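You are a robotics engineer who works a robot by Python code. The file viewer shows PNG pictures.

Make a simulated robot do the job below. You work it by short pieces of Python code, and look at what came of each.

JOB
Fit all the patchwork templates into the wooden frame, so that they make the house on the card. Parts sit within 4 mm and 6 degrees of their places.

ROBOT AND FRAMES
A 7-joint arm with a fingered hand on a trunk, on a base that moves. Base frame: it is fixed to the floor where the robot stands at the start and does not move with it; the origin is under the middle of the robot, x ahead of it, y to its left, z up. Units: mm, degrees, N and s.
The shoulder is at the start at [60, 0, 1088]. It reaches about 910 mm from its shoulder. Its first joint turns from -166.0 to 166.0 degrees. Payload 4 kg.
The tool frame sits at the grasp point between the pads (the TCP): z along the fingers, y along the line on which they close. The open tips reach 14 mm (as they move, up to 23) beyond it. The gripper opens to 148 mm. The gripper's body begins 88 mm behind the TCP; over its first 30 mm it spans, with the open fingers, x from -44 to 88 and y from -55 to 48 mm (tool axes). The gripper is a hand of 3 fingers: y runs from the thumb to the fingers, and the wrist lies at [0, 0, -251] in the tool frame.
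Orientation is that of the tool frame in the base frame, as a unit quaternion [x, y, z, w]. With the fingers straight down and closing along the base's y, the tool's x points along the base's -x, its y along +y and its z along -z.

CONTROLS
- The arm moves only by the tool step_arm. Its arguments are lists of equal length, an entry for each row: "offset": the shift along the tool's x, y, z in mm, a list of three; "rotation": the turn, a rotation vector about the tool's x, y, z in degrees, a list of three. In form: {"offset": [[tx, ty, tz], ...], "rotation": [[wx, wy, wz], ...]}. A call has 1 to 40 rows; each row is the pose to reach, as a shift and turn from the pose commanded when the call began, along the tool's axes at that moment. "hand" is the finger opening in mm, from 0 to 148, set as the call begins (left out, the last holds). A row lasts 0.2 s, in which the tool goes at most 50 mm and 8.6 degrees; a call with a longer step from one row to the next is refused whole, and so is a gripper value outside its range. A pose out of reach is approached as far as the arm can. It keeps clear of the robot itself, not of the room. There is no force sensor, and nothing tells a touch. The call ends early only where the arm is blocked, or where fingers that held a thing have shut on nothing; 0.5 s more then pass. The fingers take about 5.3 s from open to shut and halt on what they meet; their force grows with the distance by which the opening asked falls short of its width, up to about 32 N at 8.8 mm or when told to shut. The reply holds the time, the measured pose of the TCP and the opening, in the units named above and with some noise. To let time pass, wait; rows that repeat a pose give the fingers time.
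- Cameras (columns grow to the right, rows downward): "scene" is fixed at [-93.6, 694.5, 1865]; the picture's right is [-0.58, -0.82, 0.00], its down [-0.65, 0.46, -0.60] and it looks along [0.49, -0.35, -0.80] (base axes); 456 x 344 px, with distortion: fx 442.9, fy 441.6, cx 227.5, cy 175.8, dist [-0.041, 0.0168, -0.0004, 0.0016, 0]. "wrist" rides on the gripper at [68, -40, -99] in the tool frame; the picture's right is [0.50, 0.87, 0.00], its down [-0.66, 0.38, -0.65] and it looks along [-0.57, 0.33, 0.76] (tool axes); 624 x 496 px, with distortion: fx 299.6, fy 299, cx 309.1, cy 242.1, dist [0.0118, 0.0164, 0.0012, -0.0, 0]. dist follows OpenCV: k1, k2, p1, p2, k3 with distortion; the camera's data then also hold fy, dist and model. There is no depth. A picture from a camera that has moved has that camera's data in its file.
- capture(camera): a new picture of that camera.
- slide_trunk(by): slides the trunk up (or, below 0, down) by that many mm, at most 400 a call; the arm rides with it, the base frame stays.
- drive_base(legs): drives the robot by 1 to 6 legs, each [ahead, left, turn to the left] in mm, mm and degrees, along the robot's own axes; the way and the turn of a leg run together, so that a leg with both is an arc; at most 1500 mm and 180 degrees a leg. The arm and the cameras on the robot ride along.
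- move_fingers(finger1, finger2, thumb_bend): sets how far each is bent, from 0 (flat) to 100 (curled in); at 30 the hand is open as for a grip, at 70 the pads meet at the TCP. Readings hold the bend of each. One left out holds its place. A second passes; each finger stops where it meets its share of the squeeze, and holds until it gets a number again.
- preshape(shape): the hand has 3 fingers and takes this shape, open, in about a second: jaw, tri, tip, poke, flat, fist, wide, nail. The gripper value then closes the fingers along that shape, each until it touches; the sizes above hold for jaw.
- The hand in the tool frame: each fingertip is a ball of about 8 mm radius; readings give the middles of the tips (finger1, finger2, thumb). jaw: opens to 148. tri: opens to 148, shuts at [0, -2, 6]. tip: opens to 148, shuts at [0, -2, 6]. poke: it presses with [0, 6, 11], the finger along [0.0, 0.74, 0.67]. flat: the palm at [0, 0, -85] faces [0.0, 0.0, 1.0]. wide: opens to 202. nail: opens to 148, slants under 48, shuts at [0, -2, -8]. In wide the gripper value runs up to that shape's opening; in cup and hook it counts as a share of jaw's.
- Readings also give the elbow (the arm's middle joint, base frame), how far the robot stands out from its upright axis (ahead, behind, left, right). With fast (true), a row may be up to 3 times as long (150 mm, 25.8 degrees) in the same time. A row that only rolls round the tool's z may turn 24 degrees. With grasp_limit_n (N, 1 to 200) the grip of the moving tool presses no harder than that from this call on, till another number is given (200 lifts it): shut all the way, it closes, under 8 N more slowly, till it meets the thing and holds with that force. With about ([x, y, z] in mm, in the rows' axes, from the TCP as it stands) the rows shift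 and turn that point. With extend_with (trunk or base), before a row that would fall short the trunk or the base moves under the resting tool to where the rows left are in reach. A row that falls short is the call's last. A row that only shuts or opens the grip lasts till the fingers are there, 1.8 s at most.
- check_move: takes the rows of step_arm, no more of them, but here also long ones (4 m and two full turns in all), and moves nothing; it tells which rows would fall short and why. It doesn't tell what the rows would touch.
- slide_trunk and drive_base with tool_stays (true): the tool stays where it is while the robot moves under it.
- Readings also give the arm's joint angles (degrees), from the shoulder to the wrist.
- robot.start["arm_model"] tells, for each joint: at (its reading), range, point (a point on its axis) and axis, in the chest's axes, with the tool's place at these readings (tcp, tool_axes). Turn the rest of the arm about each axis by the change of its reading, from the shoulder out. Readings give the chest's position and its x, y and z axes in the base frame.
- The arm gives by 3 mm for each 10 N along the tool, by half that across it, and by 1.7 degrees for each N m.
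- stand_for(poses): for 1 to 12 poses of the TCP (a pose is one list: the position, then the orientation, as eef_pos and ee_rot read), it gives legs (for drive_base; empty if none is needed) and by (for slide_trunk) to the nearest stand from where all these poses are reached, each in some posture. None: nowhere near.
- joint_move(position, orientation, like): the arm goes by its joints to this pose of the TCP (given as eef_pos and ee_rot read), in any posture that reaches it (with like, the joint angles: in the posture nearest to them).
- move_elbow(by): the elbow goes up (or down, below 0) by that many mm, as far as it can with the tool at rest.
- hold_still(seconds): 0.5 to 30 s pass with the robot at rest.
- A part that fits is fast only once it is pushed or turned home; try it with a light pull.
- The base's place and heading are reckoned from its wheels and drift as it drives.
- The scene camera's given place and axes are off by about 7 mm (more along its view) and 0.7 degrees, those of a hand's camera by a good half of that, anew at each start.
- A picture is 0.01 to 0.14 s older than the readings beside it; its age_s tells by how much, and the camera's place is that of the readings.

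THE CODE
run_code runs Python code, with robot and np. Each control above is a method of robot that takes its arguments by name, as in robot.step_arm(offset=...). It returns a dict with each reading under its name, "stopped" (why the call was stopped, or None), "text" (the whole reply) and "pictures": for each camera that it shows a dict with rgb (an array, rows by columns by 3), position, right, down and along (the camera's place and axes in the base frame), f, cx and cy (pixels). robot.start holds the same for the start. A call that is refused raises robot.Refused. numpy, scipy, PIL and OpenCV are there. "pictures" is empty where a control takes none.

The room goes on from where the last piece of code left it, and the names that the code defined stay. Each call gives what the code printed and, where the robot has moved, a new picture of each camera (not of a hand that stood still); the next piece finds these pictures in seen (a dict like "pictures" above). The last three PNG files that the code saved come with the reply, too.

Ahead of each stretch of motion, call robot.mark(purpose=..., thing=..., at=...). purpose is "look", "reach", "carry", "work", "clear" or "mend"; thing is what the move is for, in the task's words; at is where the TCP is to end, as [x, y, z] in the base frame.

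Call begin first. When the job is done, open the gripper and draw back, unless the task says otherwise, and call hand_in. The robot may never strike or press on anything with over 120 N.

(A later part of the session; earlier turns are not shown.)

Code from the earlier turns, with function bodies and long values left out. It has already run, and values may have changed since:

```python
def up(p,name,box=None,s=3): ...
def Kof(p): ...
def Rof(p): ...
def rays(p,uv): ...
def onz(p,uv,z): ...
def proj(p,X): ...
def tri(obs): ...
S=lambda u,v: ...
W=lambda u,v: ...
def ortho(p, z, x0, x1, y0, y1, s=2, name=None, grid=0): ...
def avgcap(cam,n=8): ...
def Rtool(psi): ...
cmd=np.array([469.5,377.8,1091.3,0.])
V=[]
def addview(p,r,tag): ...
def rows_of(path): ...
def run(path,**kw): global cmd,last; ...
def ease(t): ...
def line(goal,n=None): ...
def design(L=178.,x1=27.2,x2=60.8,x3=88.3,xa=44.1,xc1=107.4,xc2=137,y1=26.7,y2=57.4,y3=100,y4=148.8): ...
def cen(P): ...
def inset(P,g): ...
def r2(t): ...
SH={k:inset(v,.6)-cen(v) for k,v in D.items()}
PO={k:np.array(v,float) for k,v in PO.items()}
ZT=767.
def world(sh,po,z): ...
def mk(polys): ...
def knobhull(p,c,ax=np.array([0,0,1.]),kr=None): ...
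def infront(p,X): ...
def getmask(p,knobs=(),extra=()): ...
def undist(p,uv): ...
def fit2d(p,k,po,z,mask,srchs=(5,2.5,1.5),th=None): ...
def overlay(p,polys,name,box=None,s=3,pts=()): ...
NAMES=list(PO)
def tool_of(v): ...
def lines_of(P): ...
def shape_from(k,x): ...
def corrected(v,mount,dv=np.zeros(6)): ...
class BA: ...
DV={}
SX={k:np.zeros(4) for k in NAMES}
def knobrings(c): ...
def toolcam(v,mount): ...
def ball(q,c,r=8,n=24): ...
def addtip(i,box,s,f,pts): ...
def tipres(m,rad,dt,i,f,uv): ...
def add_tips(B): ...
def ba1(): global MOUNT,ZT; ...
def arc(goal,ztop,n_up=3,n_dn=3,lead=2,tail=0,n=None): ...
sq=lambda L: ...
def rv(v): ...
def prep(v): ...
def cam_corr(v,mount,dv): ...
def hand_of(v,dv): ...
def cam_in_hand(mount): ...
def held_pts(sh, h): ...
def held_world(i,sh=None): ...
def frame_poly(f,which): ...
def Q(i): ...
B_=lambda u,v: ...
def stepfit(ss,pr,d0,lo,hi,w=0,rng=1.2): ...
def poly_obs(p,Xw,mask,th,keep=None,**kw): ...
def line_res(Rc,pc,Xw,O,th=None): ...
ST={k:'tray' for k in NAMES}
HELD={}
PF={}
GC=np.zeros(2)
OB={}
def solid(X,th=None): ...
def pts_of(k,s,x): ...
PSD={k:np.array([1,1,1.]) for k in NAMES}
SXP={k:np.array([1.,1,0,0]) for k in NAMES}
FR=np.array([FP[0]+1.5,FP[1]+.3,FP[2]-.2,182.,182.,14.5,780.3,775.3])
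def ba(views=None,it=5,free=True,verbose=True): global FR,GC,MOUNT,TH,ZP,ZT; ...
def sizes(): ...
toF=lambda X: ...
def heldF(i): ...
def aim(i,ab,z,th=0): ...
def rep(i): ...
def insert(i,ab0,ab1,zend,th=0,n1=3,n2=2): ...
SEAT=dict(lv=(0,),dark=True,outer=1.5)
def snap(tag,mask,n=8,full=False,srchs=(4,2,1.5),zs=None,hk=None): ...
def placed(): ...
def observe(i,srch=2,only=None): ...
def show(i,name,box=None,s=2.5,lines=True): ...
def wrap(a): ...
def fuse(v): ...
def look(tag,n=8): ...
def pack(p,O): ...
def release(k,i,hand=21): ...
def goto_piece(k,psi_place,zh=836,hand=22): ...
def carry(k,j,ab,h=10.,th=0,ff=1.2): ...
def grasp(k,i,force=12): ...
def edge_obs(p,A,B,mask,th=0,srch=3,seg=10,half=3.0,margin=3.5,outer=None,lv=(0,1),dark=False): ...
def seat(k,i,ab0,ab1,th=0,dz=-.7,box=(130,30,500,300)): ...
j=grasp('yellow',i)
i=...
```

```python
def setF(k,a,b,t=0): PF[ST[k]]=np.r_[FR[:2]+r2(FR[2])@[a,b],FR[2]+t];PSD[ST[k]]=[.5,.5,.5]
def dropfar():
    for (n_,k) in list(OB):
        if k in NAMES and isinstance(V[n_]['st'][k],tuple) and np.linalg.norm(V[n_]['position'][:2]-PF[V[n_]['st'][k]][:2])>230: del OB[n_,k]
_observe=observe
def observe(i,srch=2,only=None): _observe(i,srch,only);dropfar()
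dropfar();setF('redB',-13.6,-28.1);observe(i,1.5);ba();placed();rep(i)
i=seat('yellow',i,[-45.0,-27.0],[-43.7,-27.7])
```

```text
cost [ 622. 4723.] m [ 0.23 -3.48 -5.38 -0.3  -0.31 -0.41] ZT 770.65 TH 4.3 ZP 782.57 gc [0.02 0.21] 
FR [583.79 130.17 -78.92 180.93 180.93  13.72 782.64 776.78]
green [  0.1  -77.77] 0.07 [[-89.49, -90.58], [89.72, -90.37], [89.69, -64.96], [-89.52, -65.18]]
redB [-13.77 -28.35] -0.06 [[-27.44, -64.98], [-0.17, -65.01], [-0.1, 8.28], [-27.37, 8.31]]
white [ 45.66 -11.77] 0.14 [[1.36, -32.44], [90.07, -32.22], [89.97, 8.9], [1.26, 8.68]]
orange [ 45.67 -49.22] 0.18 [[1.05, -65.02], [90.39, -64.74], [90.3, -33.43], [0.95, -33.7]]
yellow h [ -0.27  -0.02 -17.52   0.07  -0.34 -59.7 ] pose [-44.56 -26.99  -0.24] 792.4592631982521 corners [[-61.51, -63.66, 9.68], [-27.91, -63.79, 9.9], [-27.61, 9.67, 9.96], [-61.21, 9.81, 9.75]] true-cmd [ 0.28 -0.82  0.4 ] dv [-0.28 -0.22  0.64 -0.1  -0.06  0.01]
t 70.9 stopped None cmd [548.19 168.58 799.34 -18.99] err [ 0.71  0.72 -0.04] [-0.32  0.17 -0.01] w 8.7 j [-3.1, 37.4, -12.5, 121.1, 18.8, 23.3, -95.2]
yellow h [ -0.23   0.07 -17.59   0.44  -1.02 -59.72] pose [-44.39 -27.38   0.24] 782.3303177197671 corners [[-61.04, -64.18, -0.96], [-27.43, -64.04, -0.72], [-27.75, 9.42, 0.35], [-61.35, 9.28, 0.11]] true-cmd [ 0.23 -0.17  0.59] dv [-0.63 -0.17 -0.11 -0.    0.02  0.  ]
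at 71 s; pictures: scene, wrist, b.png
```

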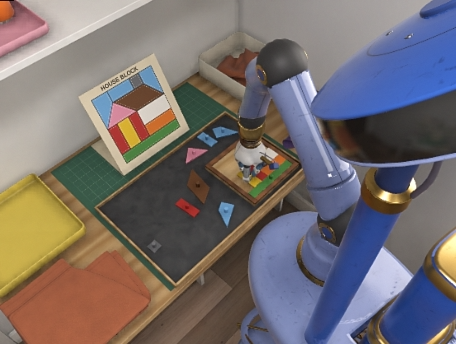

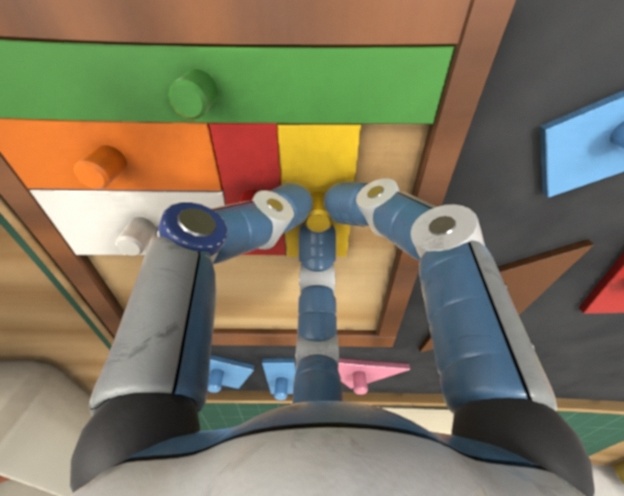

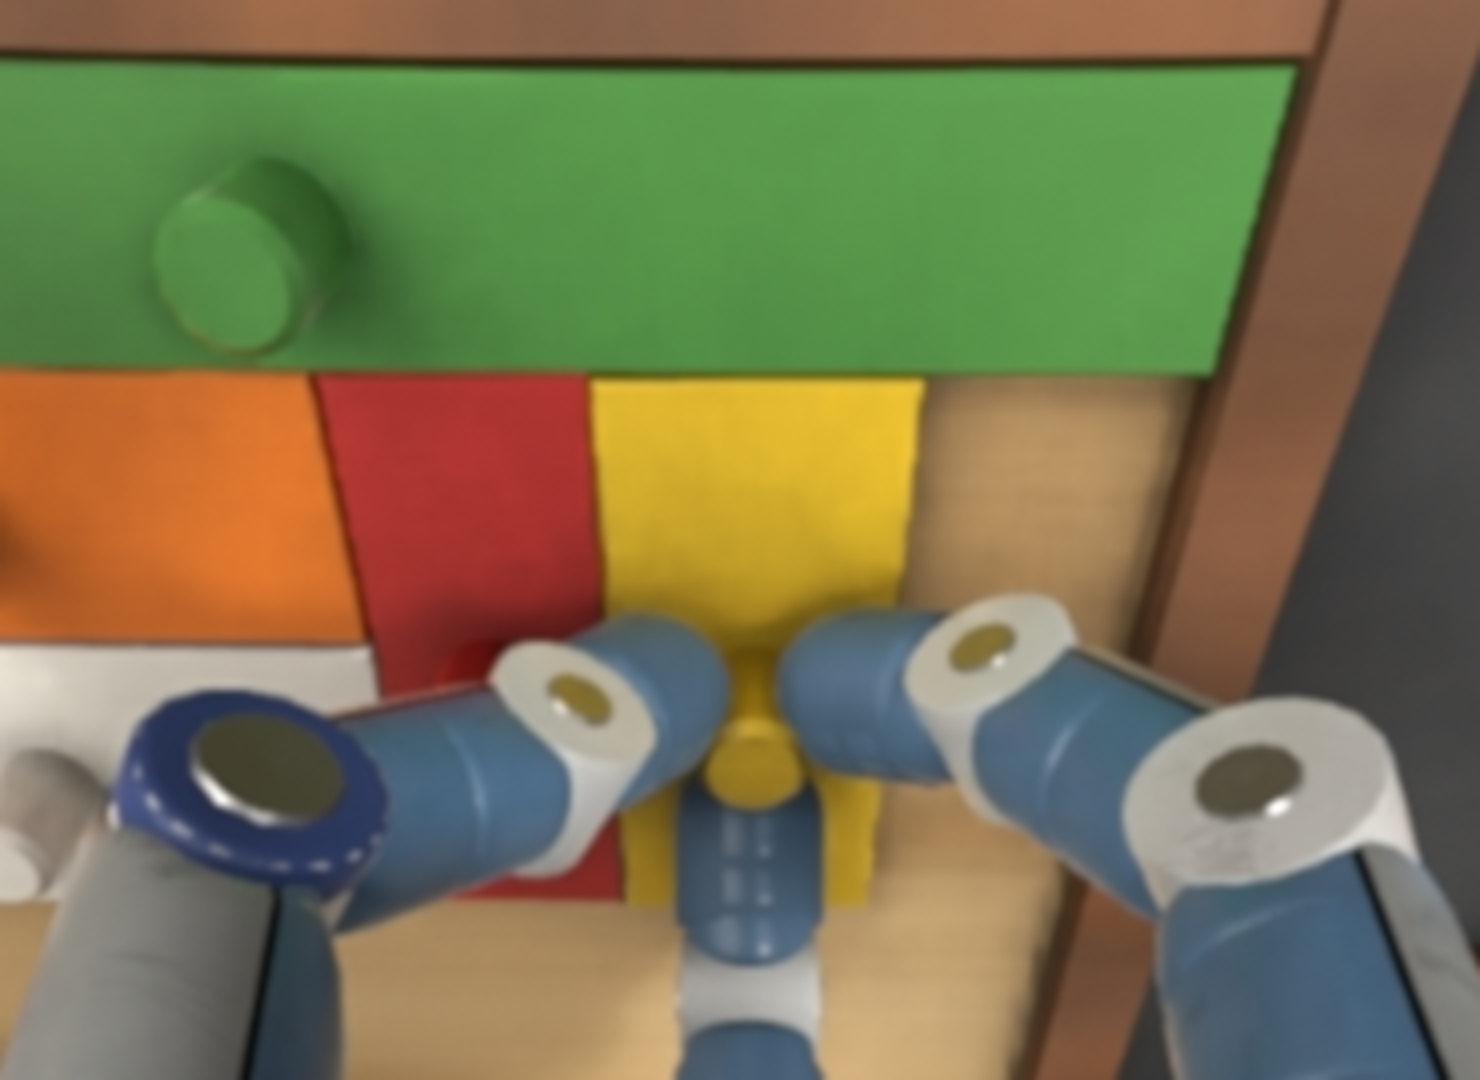

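```python
release('yellow',i,20)
i=goto_piece('redA',-19);show(i,'a.png',(0,0,624,400),2.5)
```

```text
t 72.2 stopped None cmd [548.19 168.58 799.34 -18.99] err [ 0.81  0.62 -0.14] [-0.3   0.28 -0.01] w 18.3 j [-3.1, 37.4, -12.5, 121.1, 18.8, 23.3, -95.2]
t 74.6 stopped None cmd [571.25 377.14 836.   -13.02] err [0.15 0.46 0.6 ] [-0.01 -0.11  0.04] w 21.5 j [-33.3, 37.0, -15.0, 110.9, 15.9, 34.0, -68.9]
cost [ 742. 5166.] m [ 0.2  -3.5  -5.39 -0.29 -0.3  -0.41] ZT 770.67 TH 4.3 ZP 782.53 gc [0.01 0.19] 
FR [583.85 130.2  -78.92 181.   181.    13.69 782.58 776.71]
redA [571.4  377.38 -72.91] [27.18 73.14] [1.18 1.04 0.   0.  ] true-cmd [0.09 0.18 1.26]
at 75 s; pictures: scene, wrist, rel.png, a.png
```

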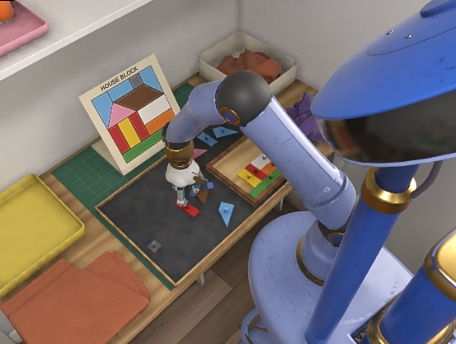

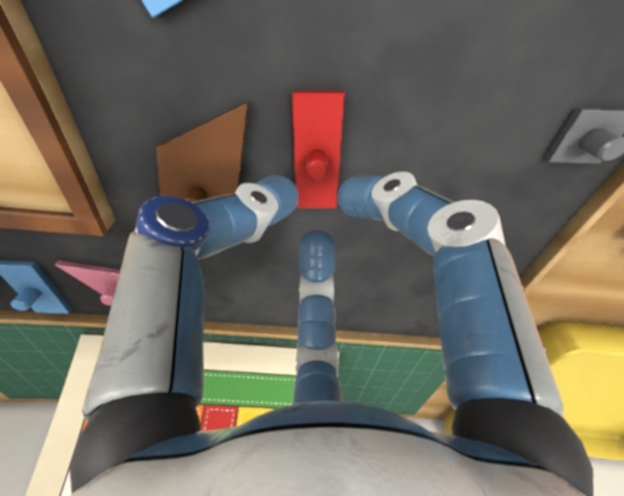

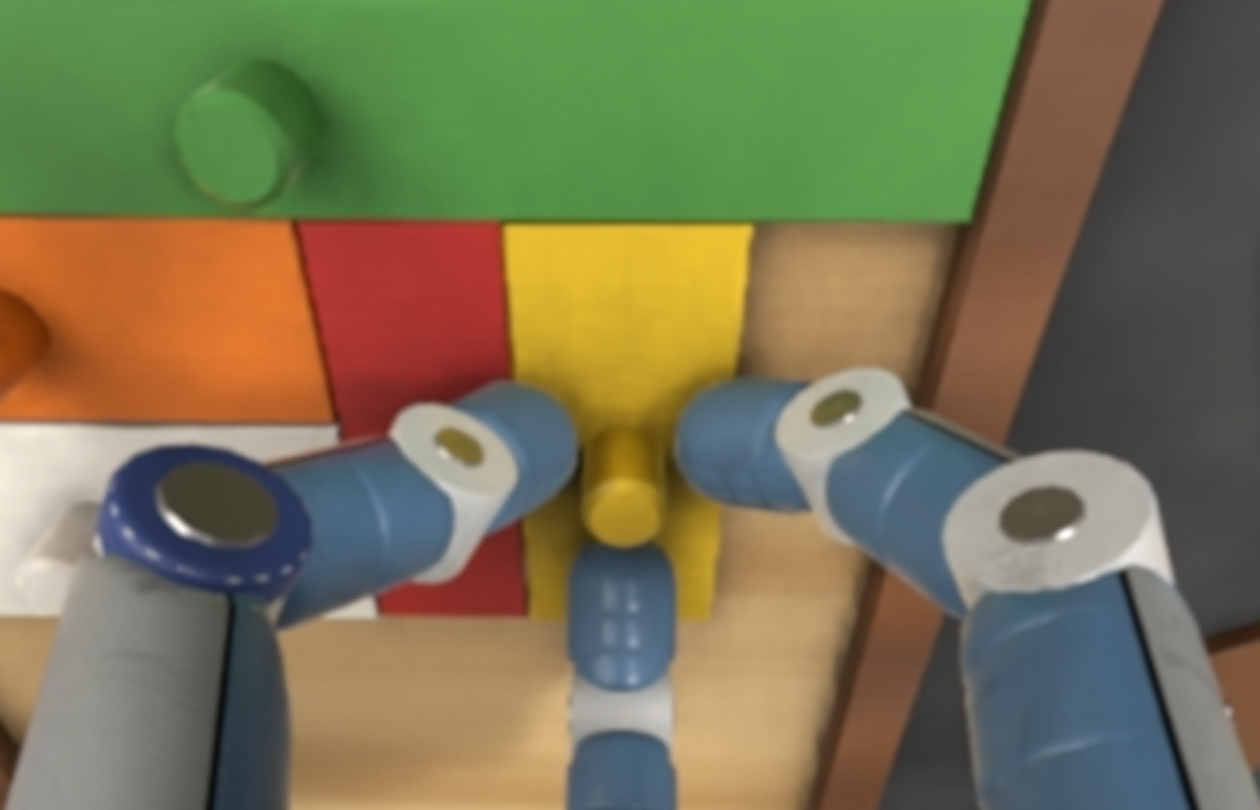

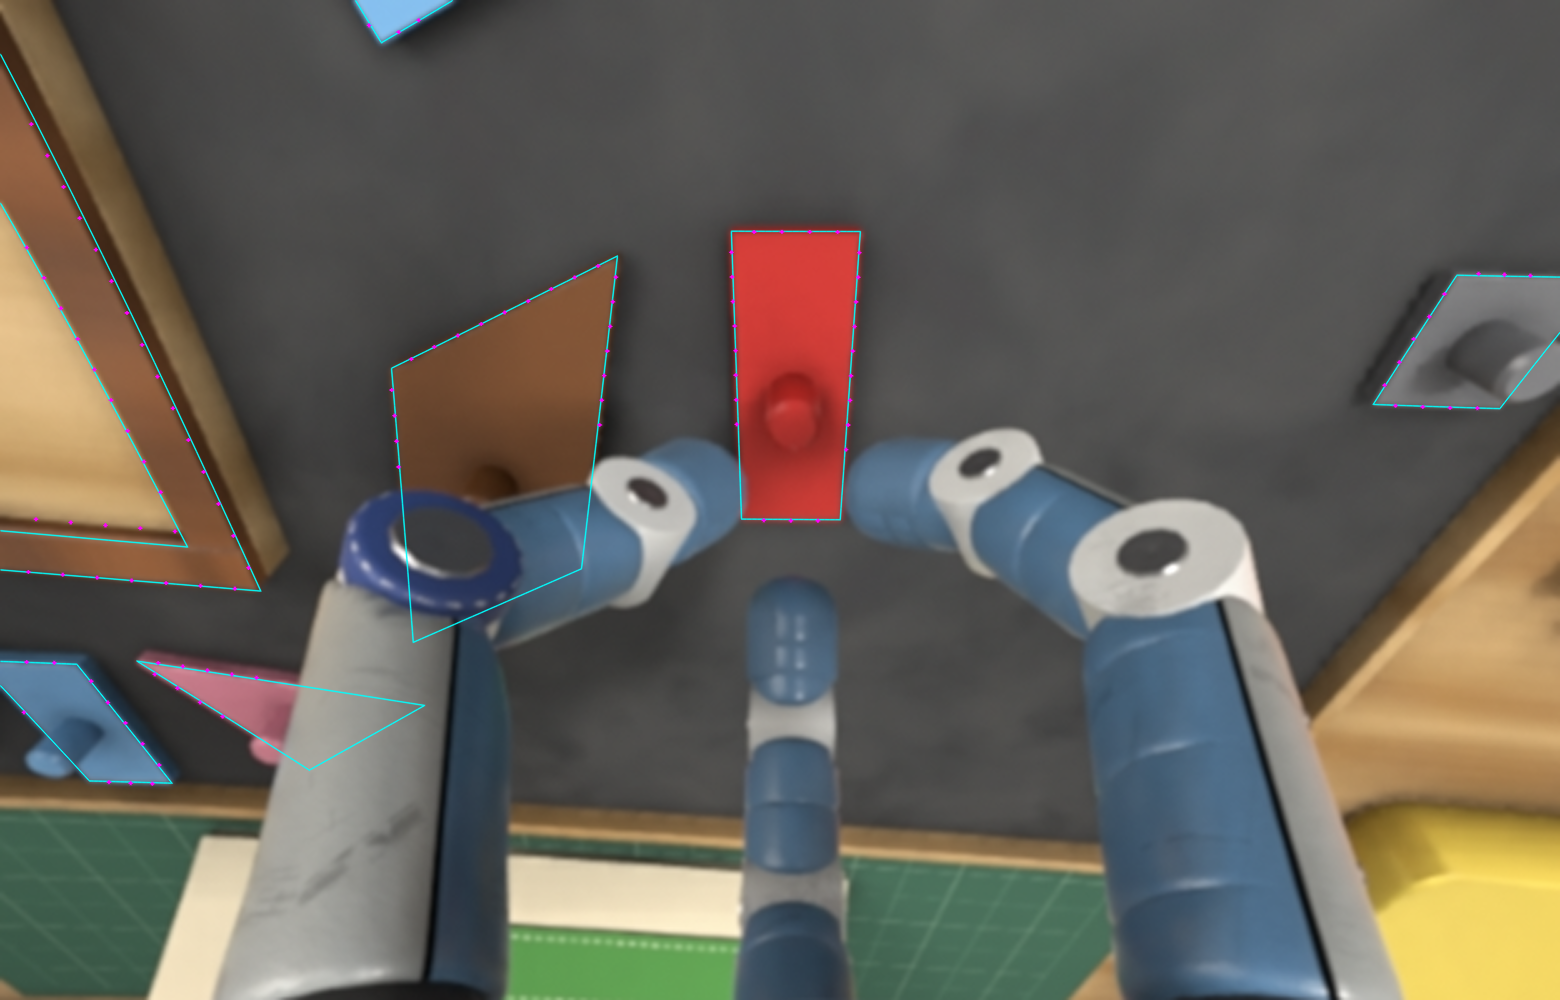

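```python
j=grasp('redA',i)
if 4<last['width']<12.5:
    i=carry('redA',j,[-76.6,-26.4],ff=.2,h=9);placed();show(i,'a.png',(60,0,560,370),3)
```

```text
t 75.9 stopped None cmd [571.28 377.07 787.06 -13.02] err [-0.28 -0.87  0.44] [-0.01 -0.11 -0.07] w 21.6 j [-30.7, 43.5, -11.8, 110.5, 17.5, 27.7, -70.5]
t 77.3 stopped None cmd [571.28 377.07 787.06 -13.02] err [-0.08 -0.77  0.34] [-0.01 -0.11 -0.07] w 6.9 j [-30.6, 43.5, -11.8, 110.5, 17.5, 27.5, -70.5]
grip [  0.01   0.96 -15.83   0.48   0.35 -59.76] shift [-0.27 -0.54] true-cmd [-0.35 -1.2  -0.46]
t 80.2 stopped None cmd [543.15 200.12 807.4  -19.36] err [-0.35 -0.52  1.8 ] [-0.06  0.36  0.24] w 6.9 j [-8.9, 35.5, -13.8, 122.9, 19.6, 23.9, -91.3]
cost [ 848. 5582.] m [ 0.23 -3.53 -5.37 -0.3  -0.3  -0.41] ZT 770.73 TH 4.34 ZP 782.5 gc [-0.    0.33] 
FR [583.78 130.17 -78.92 180.95 180.96  13.66 782.67 776.76]
redA h [  0.1    1.01 -15.7    0.89   0.88 -59.91] pose [-77.51 -26.31  -0.08] 792.5316049844945 corners [[-91.15, -62.86, 10.58], [-63.95, -62.9, 10.02], [-63.86, 10.24, 9.13], [-91.07, 10.27, 9.7]] true-cmd [-0.32 -0.04  0.83] dv [-0.08  0.96 -1.19  0.03 -0.1  -0.06]
green [  0.11 -77.68] 0.05 [[-89.51, -90.46], [89.75, -90.29], [89.72, -64.9], [-89.53, -65.07]]
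redB [-13.57 -27.85] 0.14 [[-27.1, -64.49], [0.14, -64.43], [-0.03, 8.8], [-27.28, 8.73]]
yellow [-44.61 -27.51] 0.2 [[-61.29, -64.33], [-27.67, -64.22], [-27.93, 9.3], [-61.55, 9.19]]
white [ 45.32 -11.93] 0.09 [[0.95, -32.6], [89.75, -32.46], [89.68, 8.75], [0.89, 8.61]]
orange [ 45.64 -49.23] -0.16 [[0.91, -64.74], [90.28, -64.98], [90.36, -33.72], [1.0, -33.47]]
at 80 s; pictures: scene, wrist, a.png
```

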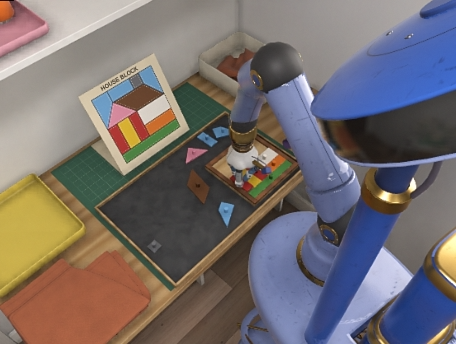

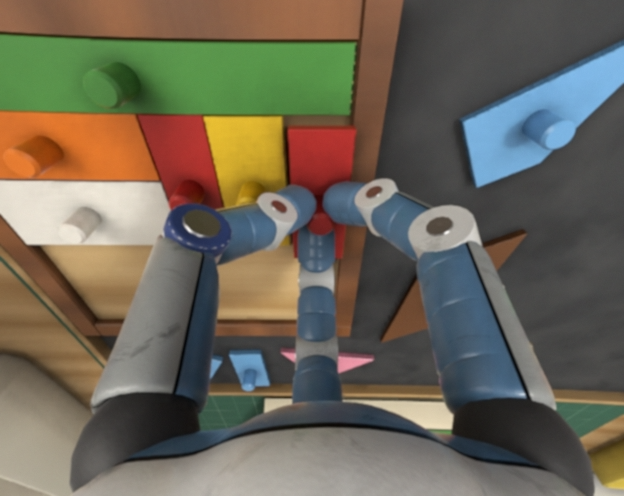

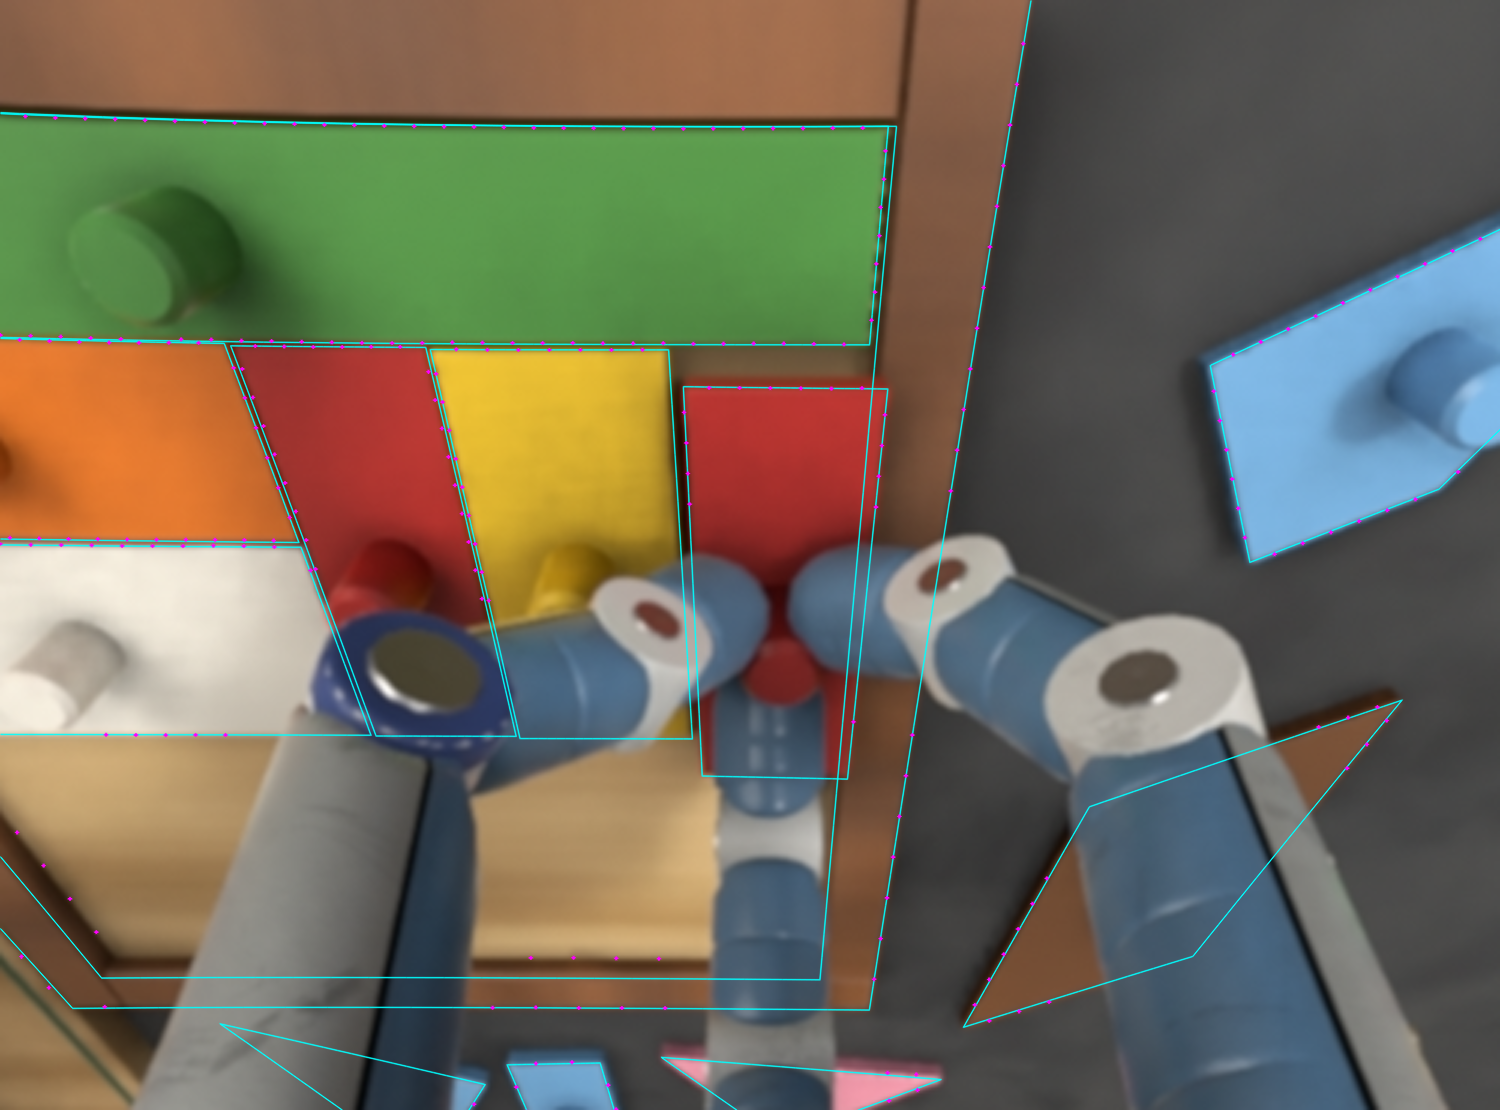

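```python
i=seat('redA',i,[-75.7,-26.8],[-75.8,-27.7],th=.05,box=(130,30,500,300))
```

```text
t 81.4 stopped None cmd [542.12 198.18 797.43 -19.23] err [0.28 0.72 1.67] [0.02 0.11 0.11] w 7.5 j [-7.6, 36.9, -12.7, 122.9, 20.0, 22.3, -92.2]
redA h [  0.26   0.95 -15.86   1.7   -1.73 -61.12] pose [-75.01 -26.29  -1.24] 783.0222832569841 corners [[-89.42, -62.53, -0.84], [-62.22, -63.12, -1.12], [-60.61, 9.96, 1.54], [-87.81, 10.55, 1.82]] true-cmd [ 0.58 -0.42  1.45] dv [-0.24 -0.52  0.16 -0.06 -0.1   0.07]
at 81 s; pictures: scene, wrist, b.png
```

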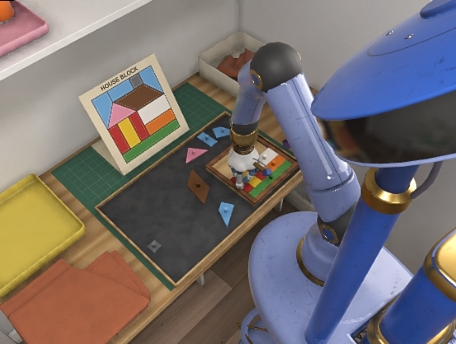

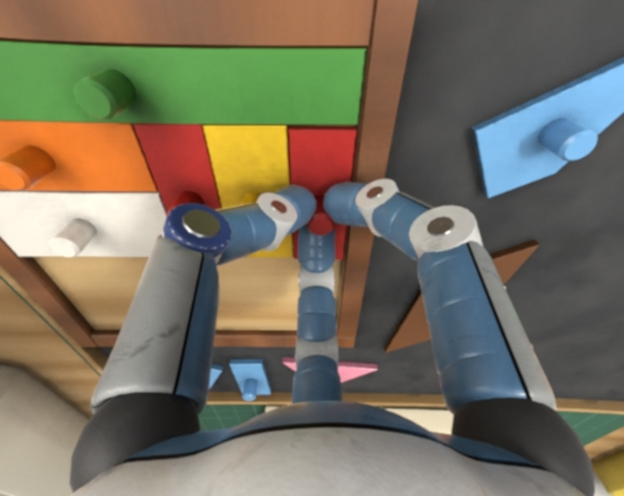

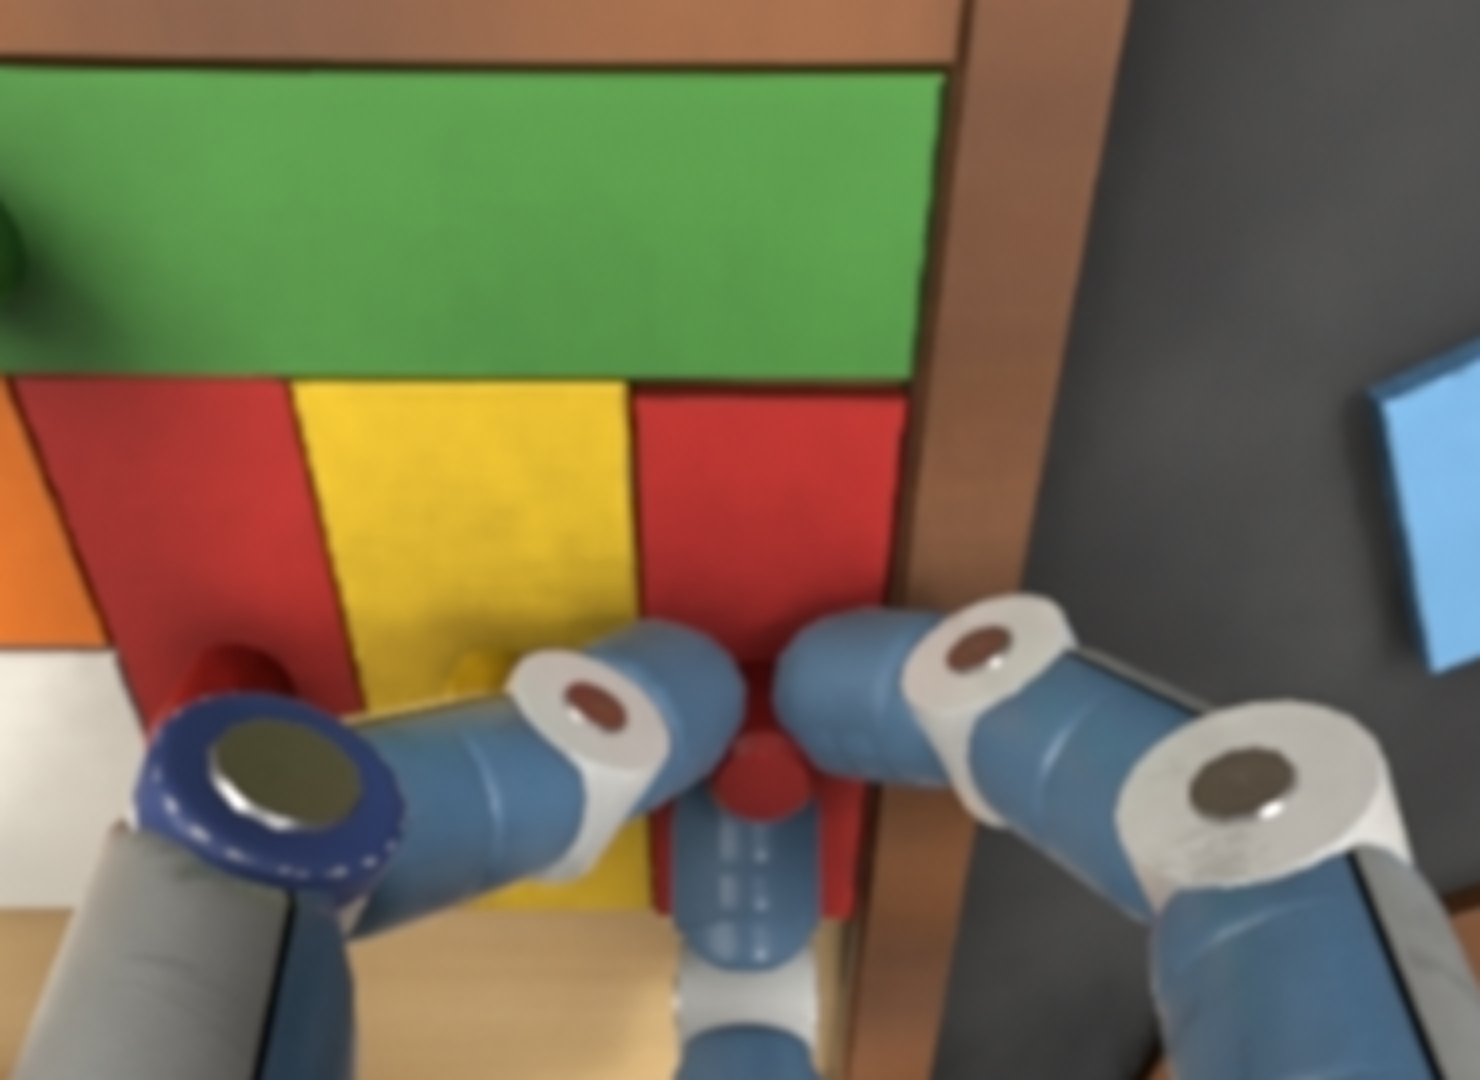

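```python
release('redA',i,18);setF('redA',-75.5,-26.7,-.3)
i=goto_piece('pink',-19);show(i,'a.png',(0,0,624,400),2.5);sizes()
for k in('pink','brown','blueL','blueR'): print(k,SH[k].tolist())
```

```text
t 82.9 stopped None cmd [542.12 198.18 797.43 -19.23] err [0.38 0.62 1.17] [0.02 0.11 0.11] w 20.8 j [-7.4, 36.9, -12.5, 122.9, 20.1, 22.2, -92.3]
t 85.2 stopped None cmd [736.34 248.41 836.   -26.83] err [-0.94 -0.01 -1.5 ] [-0.17  0.28 -0.11] w 17.7 j [-13.5, 55.6, -18.0, 73.8, 18.3, 53.7, -71.2]
cost [ 934. 5990.] m [ 0.29 -3.55 -5.37 -0.31 -0.31 -0.41] ZT 770.72 TH 4.35 ZP 782.45 gc [-0.02  0.36] 
FR [583.67 130.1  -78.93 180.8  180.8   13.69 782.75 776.88]
pink [736.59 248.61 -86.73] [88.02 48.65] [ 2.42  1.34 -0.11  0.  ] true-cmd [-0.68  0.99 -2.09]
green [541.15 432.08   1.09] [179.29  25.4 ] [ 2.49 -0.1   0.    0.  ] [0.1]
redA [571.42 377.31 -72.93] [27.16 73.1 ] [1.16 1.   0.   0.  ] [0.39]
redB [443.59 511.31 -83.75] [27.23 73.25] [0.93 1.15 0.   0.  ] [0.29]
yellow [ 579.61  520.83 -128.5 ] [33.62 73.48] [1.22 1.38 0.   0.  ] [0.24]
white [683.71 493.49 -52.52] [88.84 41.25] [ 0.34 -0.15  0.    0.  ] [0.49]
orange [720.11 358.48 -63.24] [89.4  31.27] [0.9  1.77 0.   0.  ] [0.28]
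gray [515.09 521.66 -75.65] [29.23 29.19] [0.83 1.19 0.   0.  ] [0.24]
pink [736.59 248.61 -86.73] [88.02 48.65] [ 2.42  1.34 -0.11  0.  ] [0.54]
brown [ 619.03  309.44 -177.59] [132.98  48.95] [ 0.76  1.35  1.5  -0.95] [0.33]
blueM [764.93 179.12  13.7 ] [64.18 28.94] [2.08 0.94 0.   0.  ] [0.37]
blueR [ 493.86  292.57 -140.55] [39.25 78.02] [-0.55  2.27  0.93  0.  ] [0.35]
blueL [761.46 117.6  -16.06] [44.28 78.44] [1.38 2.6  0.74 0.  ] [0.49]
pink [[-43.95645208151494, -16.21582264392118], [44.05903126952221, -16.21582264392118], [-0.10257918800726284, 32.43164528784236]]
brown [[-23.441848628891023, -24.692166765044135], [65.46916913679638, -24.692166765044135], [26.210185501261645, 24.262755611808373], [-67.50662644163316, 24.262755611808373]]
blueL [[-18.753572343161103, -49.66927036261084], [25.522471587024242, -0.33898572888770595], [25.522471587024242, 28.77492255127551], [-18.753572343161103, 28.77492255127551]]
blueR [[16.65465369016807, -49.34556055684594], [16.65465369016807, 28.674990892248], [-22.59164098063717, 28.674990892248], [-22.59164098063717, -0.6358555601500929]]
at 85 s; pictures: scene, wrist, rel.png, a.png
```

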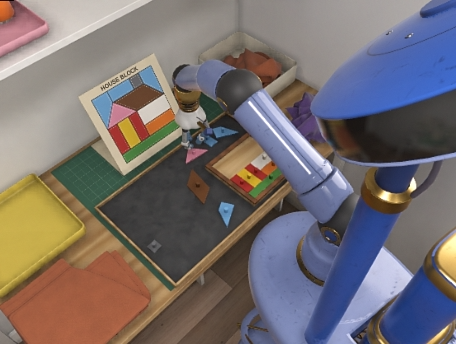

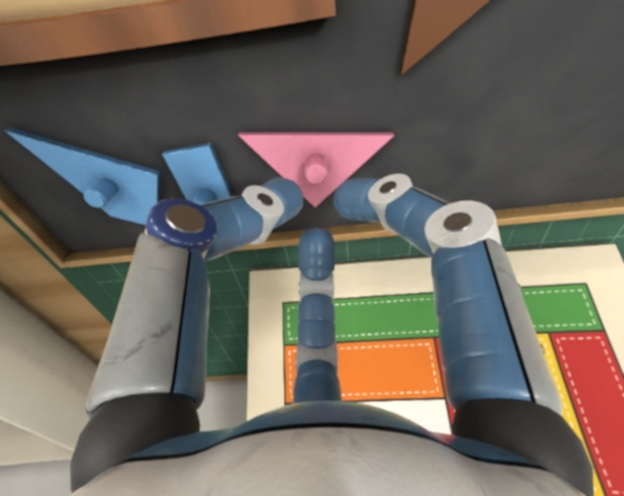

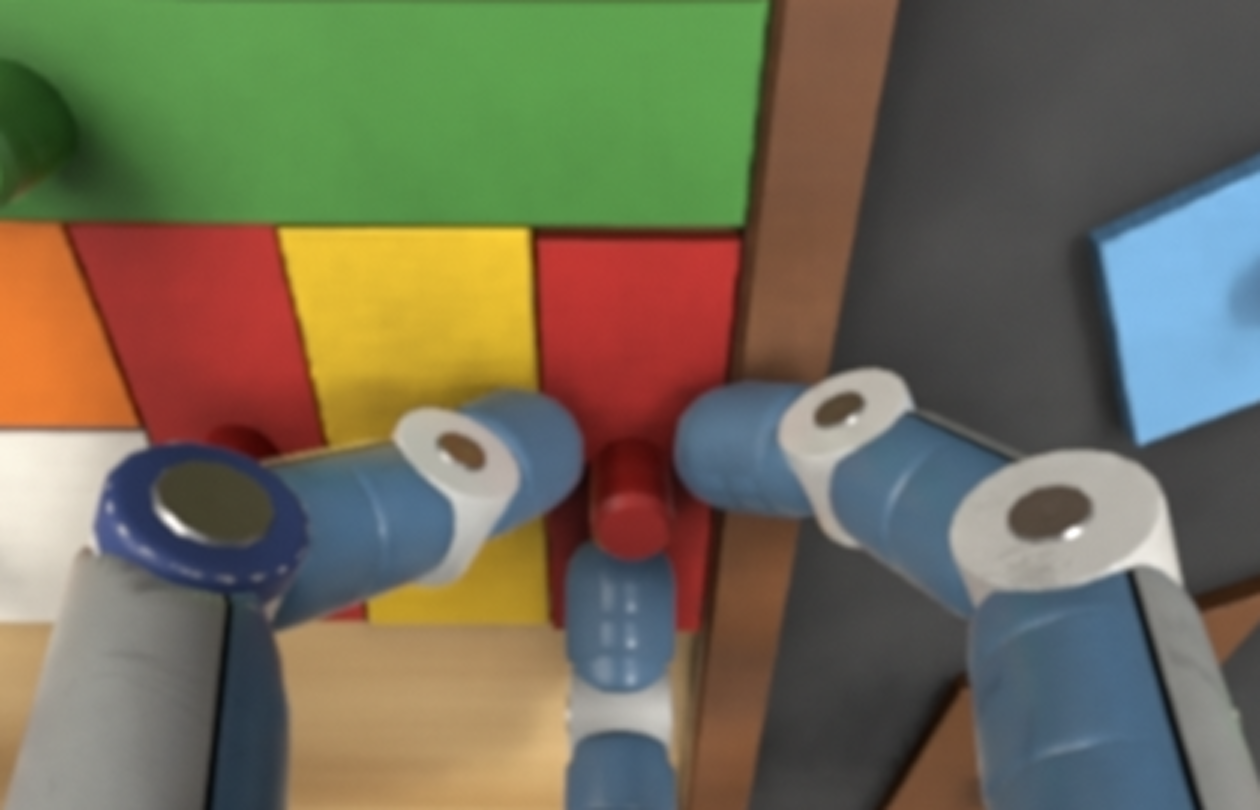

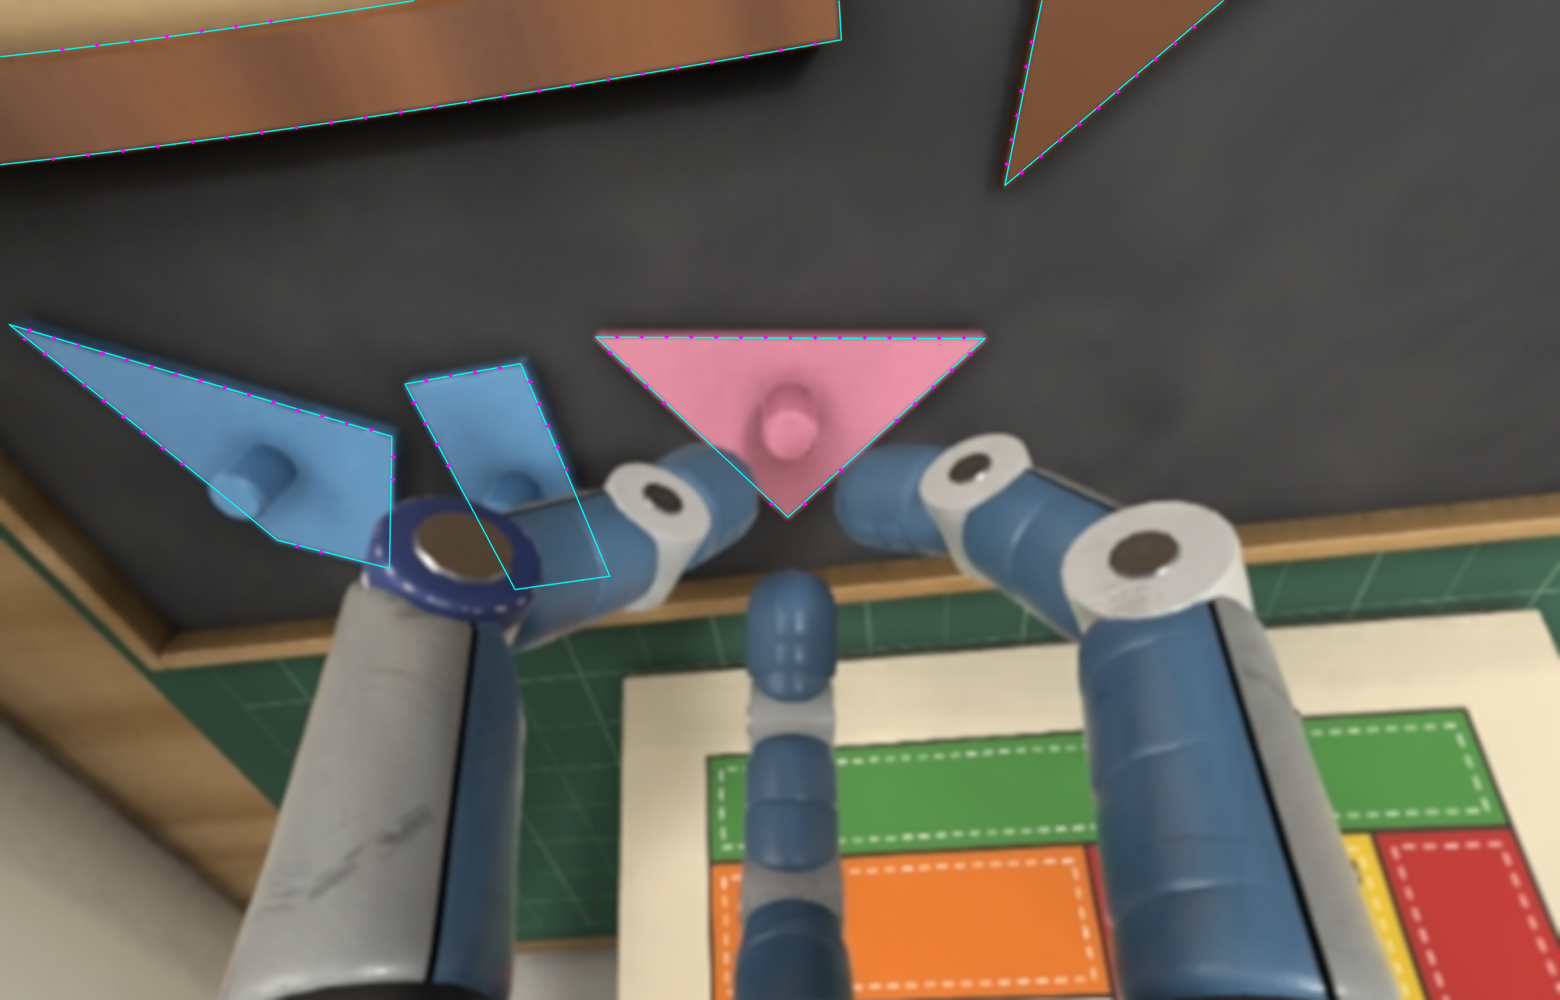

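```python
DN=design(L=180.,x1=28,x2=62,x3=90,xa=45,xc1=110,xc2=140,y1=26.2,y2=58.2,y3=100.2,y4=150)
NOM={k:cen(inset(v,.4)) for k,v in DN.items()};print({k:v.round(1).tolist() for k,v in NOM.items()});print({k:np.ptp(inset(v,.4),axis=0).round(2).tolist() for k,v in DN.items()})
def grasp(k,i,force=12):
    off=hand_of(V[i],DV[i])[1]-V[i]['cmd'][:3]
    xy=PO[k][:2]-r2(cmd[3])@GC-.7*off[:2]
    run(line([xy[0],xy[1],ZT+17.8-.5*off[2],cmd[3]],5),**({} if last['width']>20 else dict(hand=23)))
    run([cmd.copy()],hand=0,grasp_limit_n=force)
    ST[k]='held';j=snap(k+'_grip',7);print('grip',HELD[j][1],'shift',held_world(j,np.zeros((1,2)))[0,:2]-PO[k][:2],'true-cmd',hand_of(V[j],DV[j])[1]-cmd[:3]);return j
j=grasp('pink',i)
if 4<last['width']<12.5:
    i=carry('pink',j,[-44.6,27.8],ff=.2,h=9);placed();show(i,'a.png',(60,0,560,370),3)
```

```text
{'green': [0.0, -76.9], 'redA': [-76.0, -26.8], 'yellow': [-45.0, -26.8], 'redB': [-14.0, -26.8], 'orange': [45.0, -47.8], 'white': [45.0, -10.8], 'pink': [-45.0, 26.9], 'brown': [23.6, 35.3], 'blueL': [-70.8, 60.8], 'blueM': [-12.5, 75.0], 'gray': [35.0, 75.0], 'blueR': [73.0, 60.8]}
{'green': [179.2, 25.4], 'redA': [27.2, 73.2], 'yellow': [33.2, 73.2], 'redB': [27.2, 73.2], 'orange': [89.2, 31.2], 'white': [89.2, 41.2], 'pink': [88.2, 48.8], 'brown': [133.27, 49.0], 'blueL': [44.2, 78.36], 'blueM': [64.2, 29.2], 'gray': [29.2, 29.2], 'blueR': [39.2, 78.26]}
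t 86.5 stopped None cmd [736.92 247.6  789.57 -26.83] err [-0.02  0.4   0.13] [-0.03  0.36 -0.36] w 23.0 j [-12.3, 60.5, -16.5, 72.7, 18.8, 49.7, -71.5]
t 88.0 stopped None cmd [736.92 247.6  789.57 -26.83] err [-0.12  0.3   0.33] [-0.06  0.25 -0.11] w 7.1 j [-12.4, 60.5, -16.5, 72.8, 18.8, 49.6, -71.5]
grip [ -0.18   0.69 -17.39   0.46   0.08 -59.27] shift [0.7  0.41] true-cmd [ 0.27  0.76 -1.24]
t 90.6 stopped None cmd [602.28 178.86 809.14 -19.87] err [-0.78 -0.56 -1.54] [ 0.11 -0.02  0.17] w 7.8 j [-6.5, 41.3, -14.9, 109.9, 19.2, 31.2, -91.8]
cost [1004. 6445.] m [ 0.32 -3.54 -5.37 -0.31 -0.32 -0.41] ZT 770.73 TH 4.36 ZP 782.42 gc [-0.04  0.41] 
FR [583.6  130.06 -78.94 180.7  180.71  13.7  782.8  776.94]
pink h [ -0.04   0.63 -17.44   0.98   0.46 -58.61] pose [-45.05  27.6    0.75] 790.9084158530183 corners [[-89.13, 10.73, 8.97], [-0.53, 11.89, 7.29], [-45.5, 60.18, 8.08]] true-cmd [-0.34 -0.1  -0.79] dv [ 0.07  0.41  0.7  -0.05 -0.13 -0.04]
green [  0.1  -77.47] 0.06 [[-89.55, -90.27], [89.77, -90.09], [89.74, -64.68], [-89.57, -64.86]]
redA [-75.5  -26.05] -0.01 [[-89.08, -62.61], [-61.92, -62.61], [-61.92, 10.5], [-89.08, 10.51]]
redB [-13.3  -28.07] 0.06 [[-26.87, -64.71], [0.34, -64.68], [0.27, 8.57], [-26.94, 8.55]]
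yellow [-44.31 -27.66] 0.35 [[-60.89, -64.51], [-27.29, -64.3], [-27.73, 9.18], [-61.34, 8.98]]
white [ 45.67 -11.66] 0.09 [[1.24, -32.37], [90.16, -32.23], [90.09, 9.05], [1.17, 8.91]]
orange [ 45.88 -49.01] 0.05 [[1.19, -64.7], [90.6, -64.61], [90.57, -33.33], [1.16, -33.42]]
at 91 s; pictures: scene, wrist, a.png
```

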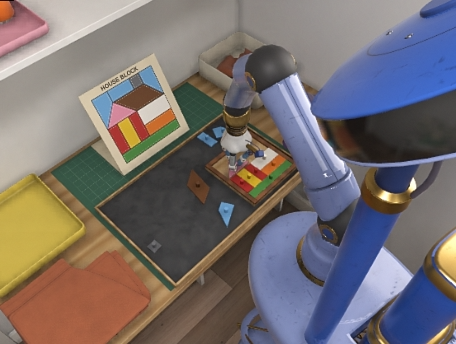

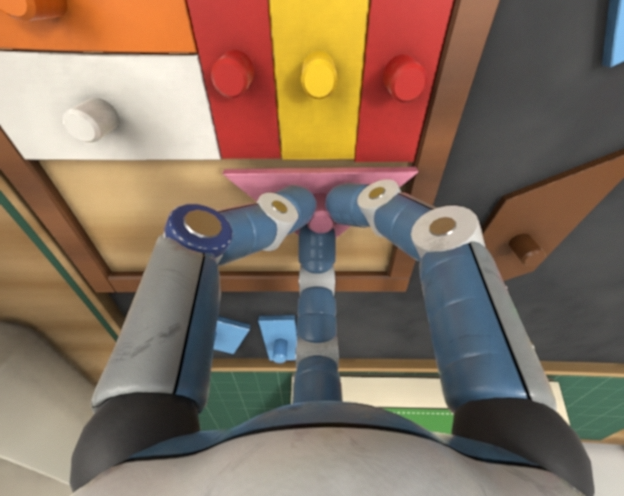

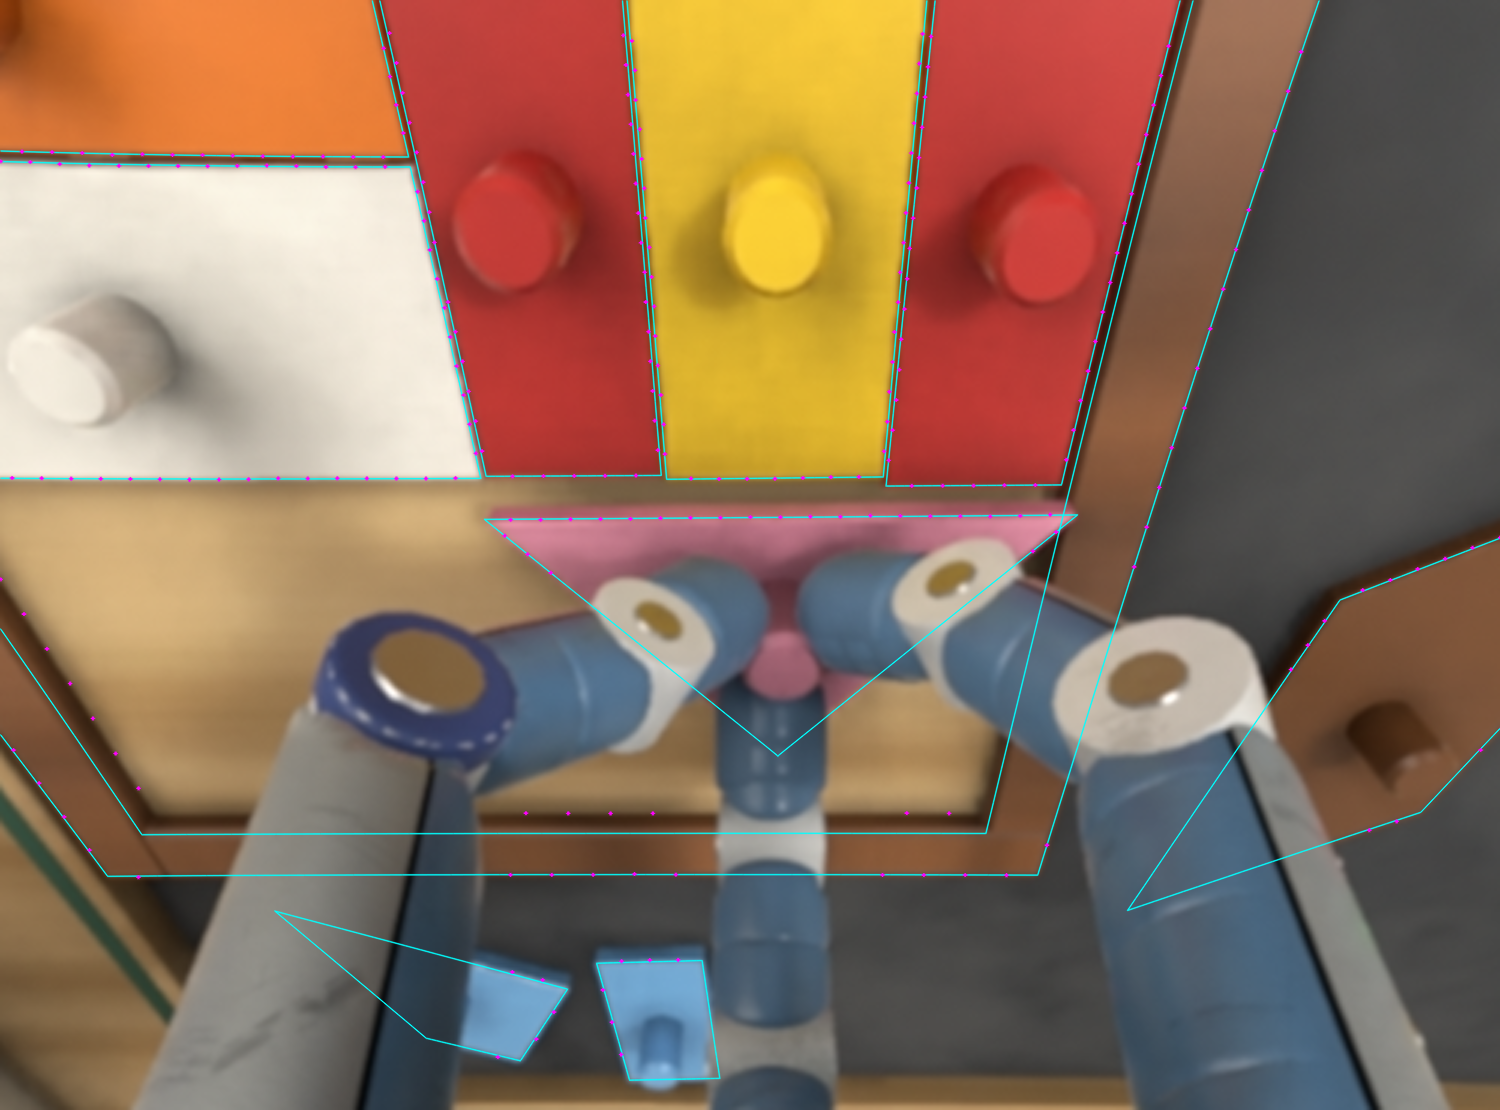

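```python
SH0={k:inset(v,.4)-NOM[k] for k,v in DN.items()}
_shape_from=shape_from
def shape_from(k,x): return _shape_from(k,np.array(x)*.12)
for k in NAMES: SX[k]=np.zeros(4);SXP[k]=np.zeros(4);SH[k]=shape_from(k,SX[k])
ba();rep(i)
i=seat('pink',i,[-44.7,28.1],[-44.8,25.2],dz=-.3)
placed()
```

```text
cost [ 983. 6445.] m [ 0.31 -3.51 -5.33 -0.31 -0.33 -0.41] ZT 770.71 TH 4.36 ZP 782.49 gc [-0.06  0.39] 
FR [583.61 130.09 -78.94 180.67 180.67  13.71 782.79 776.94]
pink h [ -0.09   0.6  -17.3    0.86   0.6  -58.62] pose [-45.03  27.49   0.73] 791.0672540200832 corners [[-88.99, 10.66, 9.17], [-0.67, 11.79, 7.53], [-45.45, 60.03, 8.14]] true-cmd [-0.34 -0.09 -0.78] dv [ 0.07  0.43  0.72 -0.05 -0.12 -0.04]
t 91.8 stopped None cmd [600.08 178.19 800.02 -20.59] err [-0.28  0.11  0.68] [ 0.    0.   -0.03] w 8.1 j [-6.1, 42.3, -14.5, 110.1, 19.8, 30.1, -91.4]
pink h [ -0.1    0.61 -17.15   0.48   0.72 -56.3 ] pose [-44.4   26.09   2.03] 783.3790976475487 corners [[-87.96, 8.26, 1.35], [0.31, 11.4, 0.1], [-45.56, 58.6, 0.33]] true-cmd [ 0.62 -0.25  0.51] dv [ 0.48  0.35  0.21 -0.04  0.02  0.05]
green [  0.12 -77.49] 0.05 [[-89.49, -90.27], [89.75, -90.1], [89.72, -64.71], [-89.52, -64.88]]
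redA [-75.44 -26.09] 0.4 [[-88.77, -62.75], [-61.61, -62.56], [-62.12, 10.56], [-89.28, 10.37]]
redB [-13.27 -28.08] 0.08 [[-26.81, -64.7], [0.38, -64.66], [0.28, 8.54], [-26.91, 8.51]]
yellow [-44.31 -27.62] 0.35 [[-60.83, -64.38], [-27.35, -64.17], [-27.79, 9.15], [-61.28, 8.94]]
white [ 45.63 -11.68] 0.15 [[1.18, -32.42], [90.18, -32.19], [90.07, 9.06], [1.07, 8.83]]
orange [ 45.8  -49.02] 0.08 [[1.17, -64.7], [90.48, -64.58], [90.44, -33.34], [1.12, -33.46]]
at 92 s; pictures: scene, wrist, b.png
```

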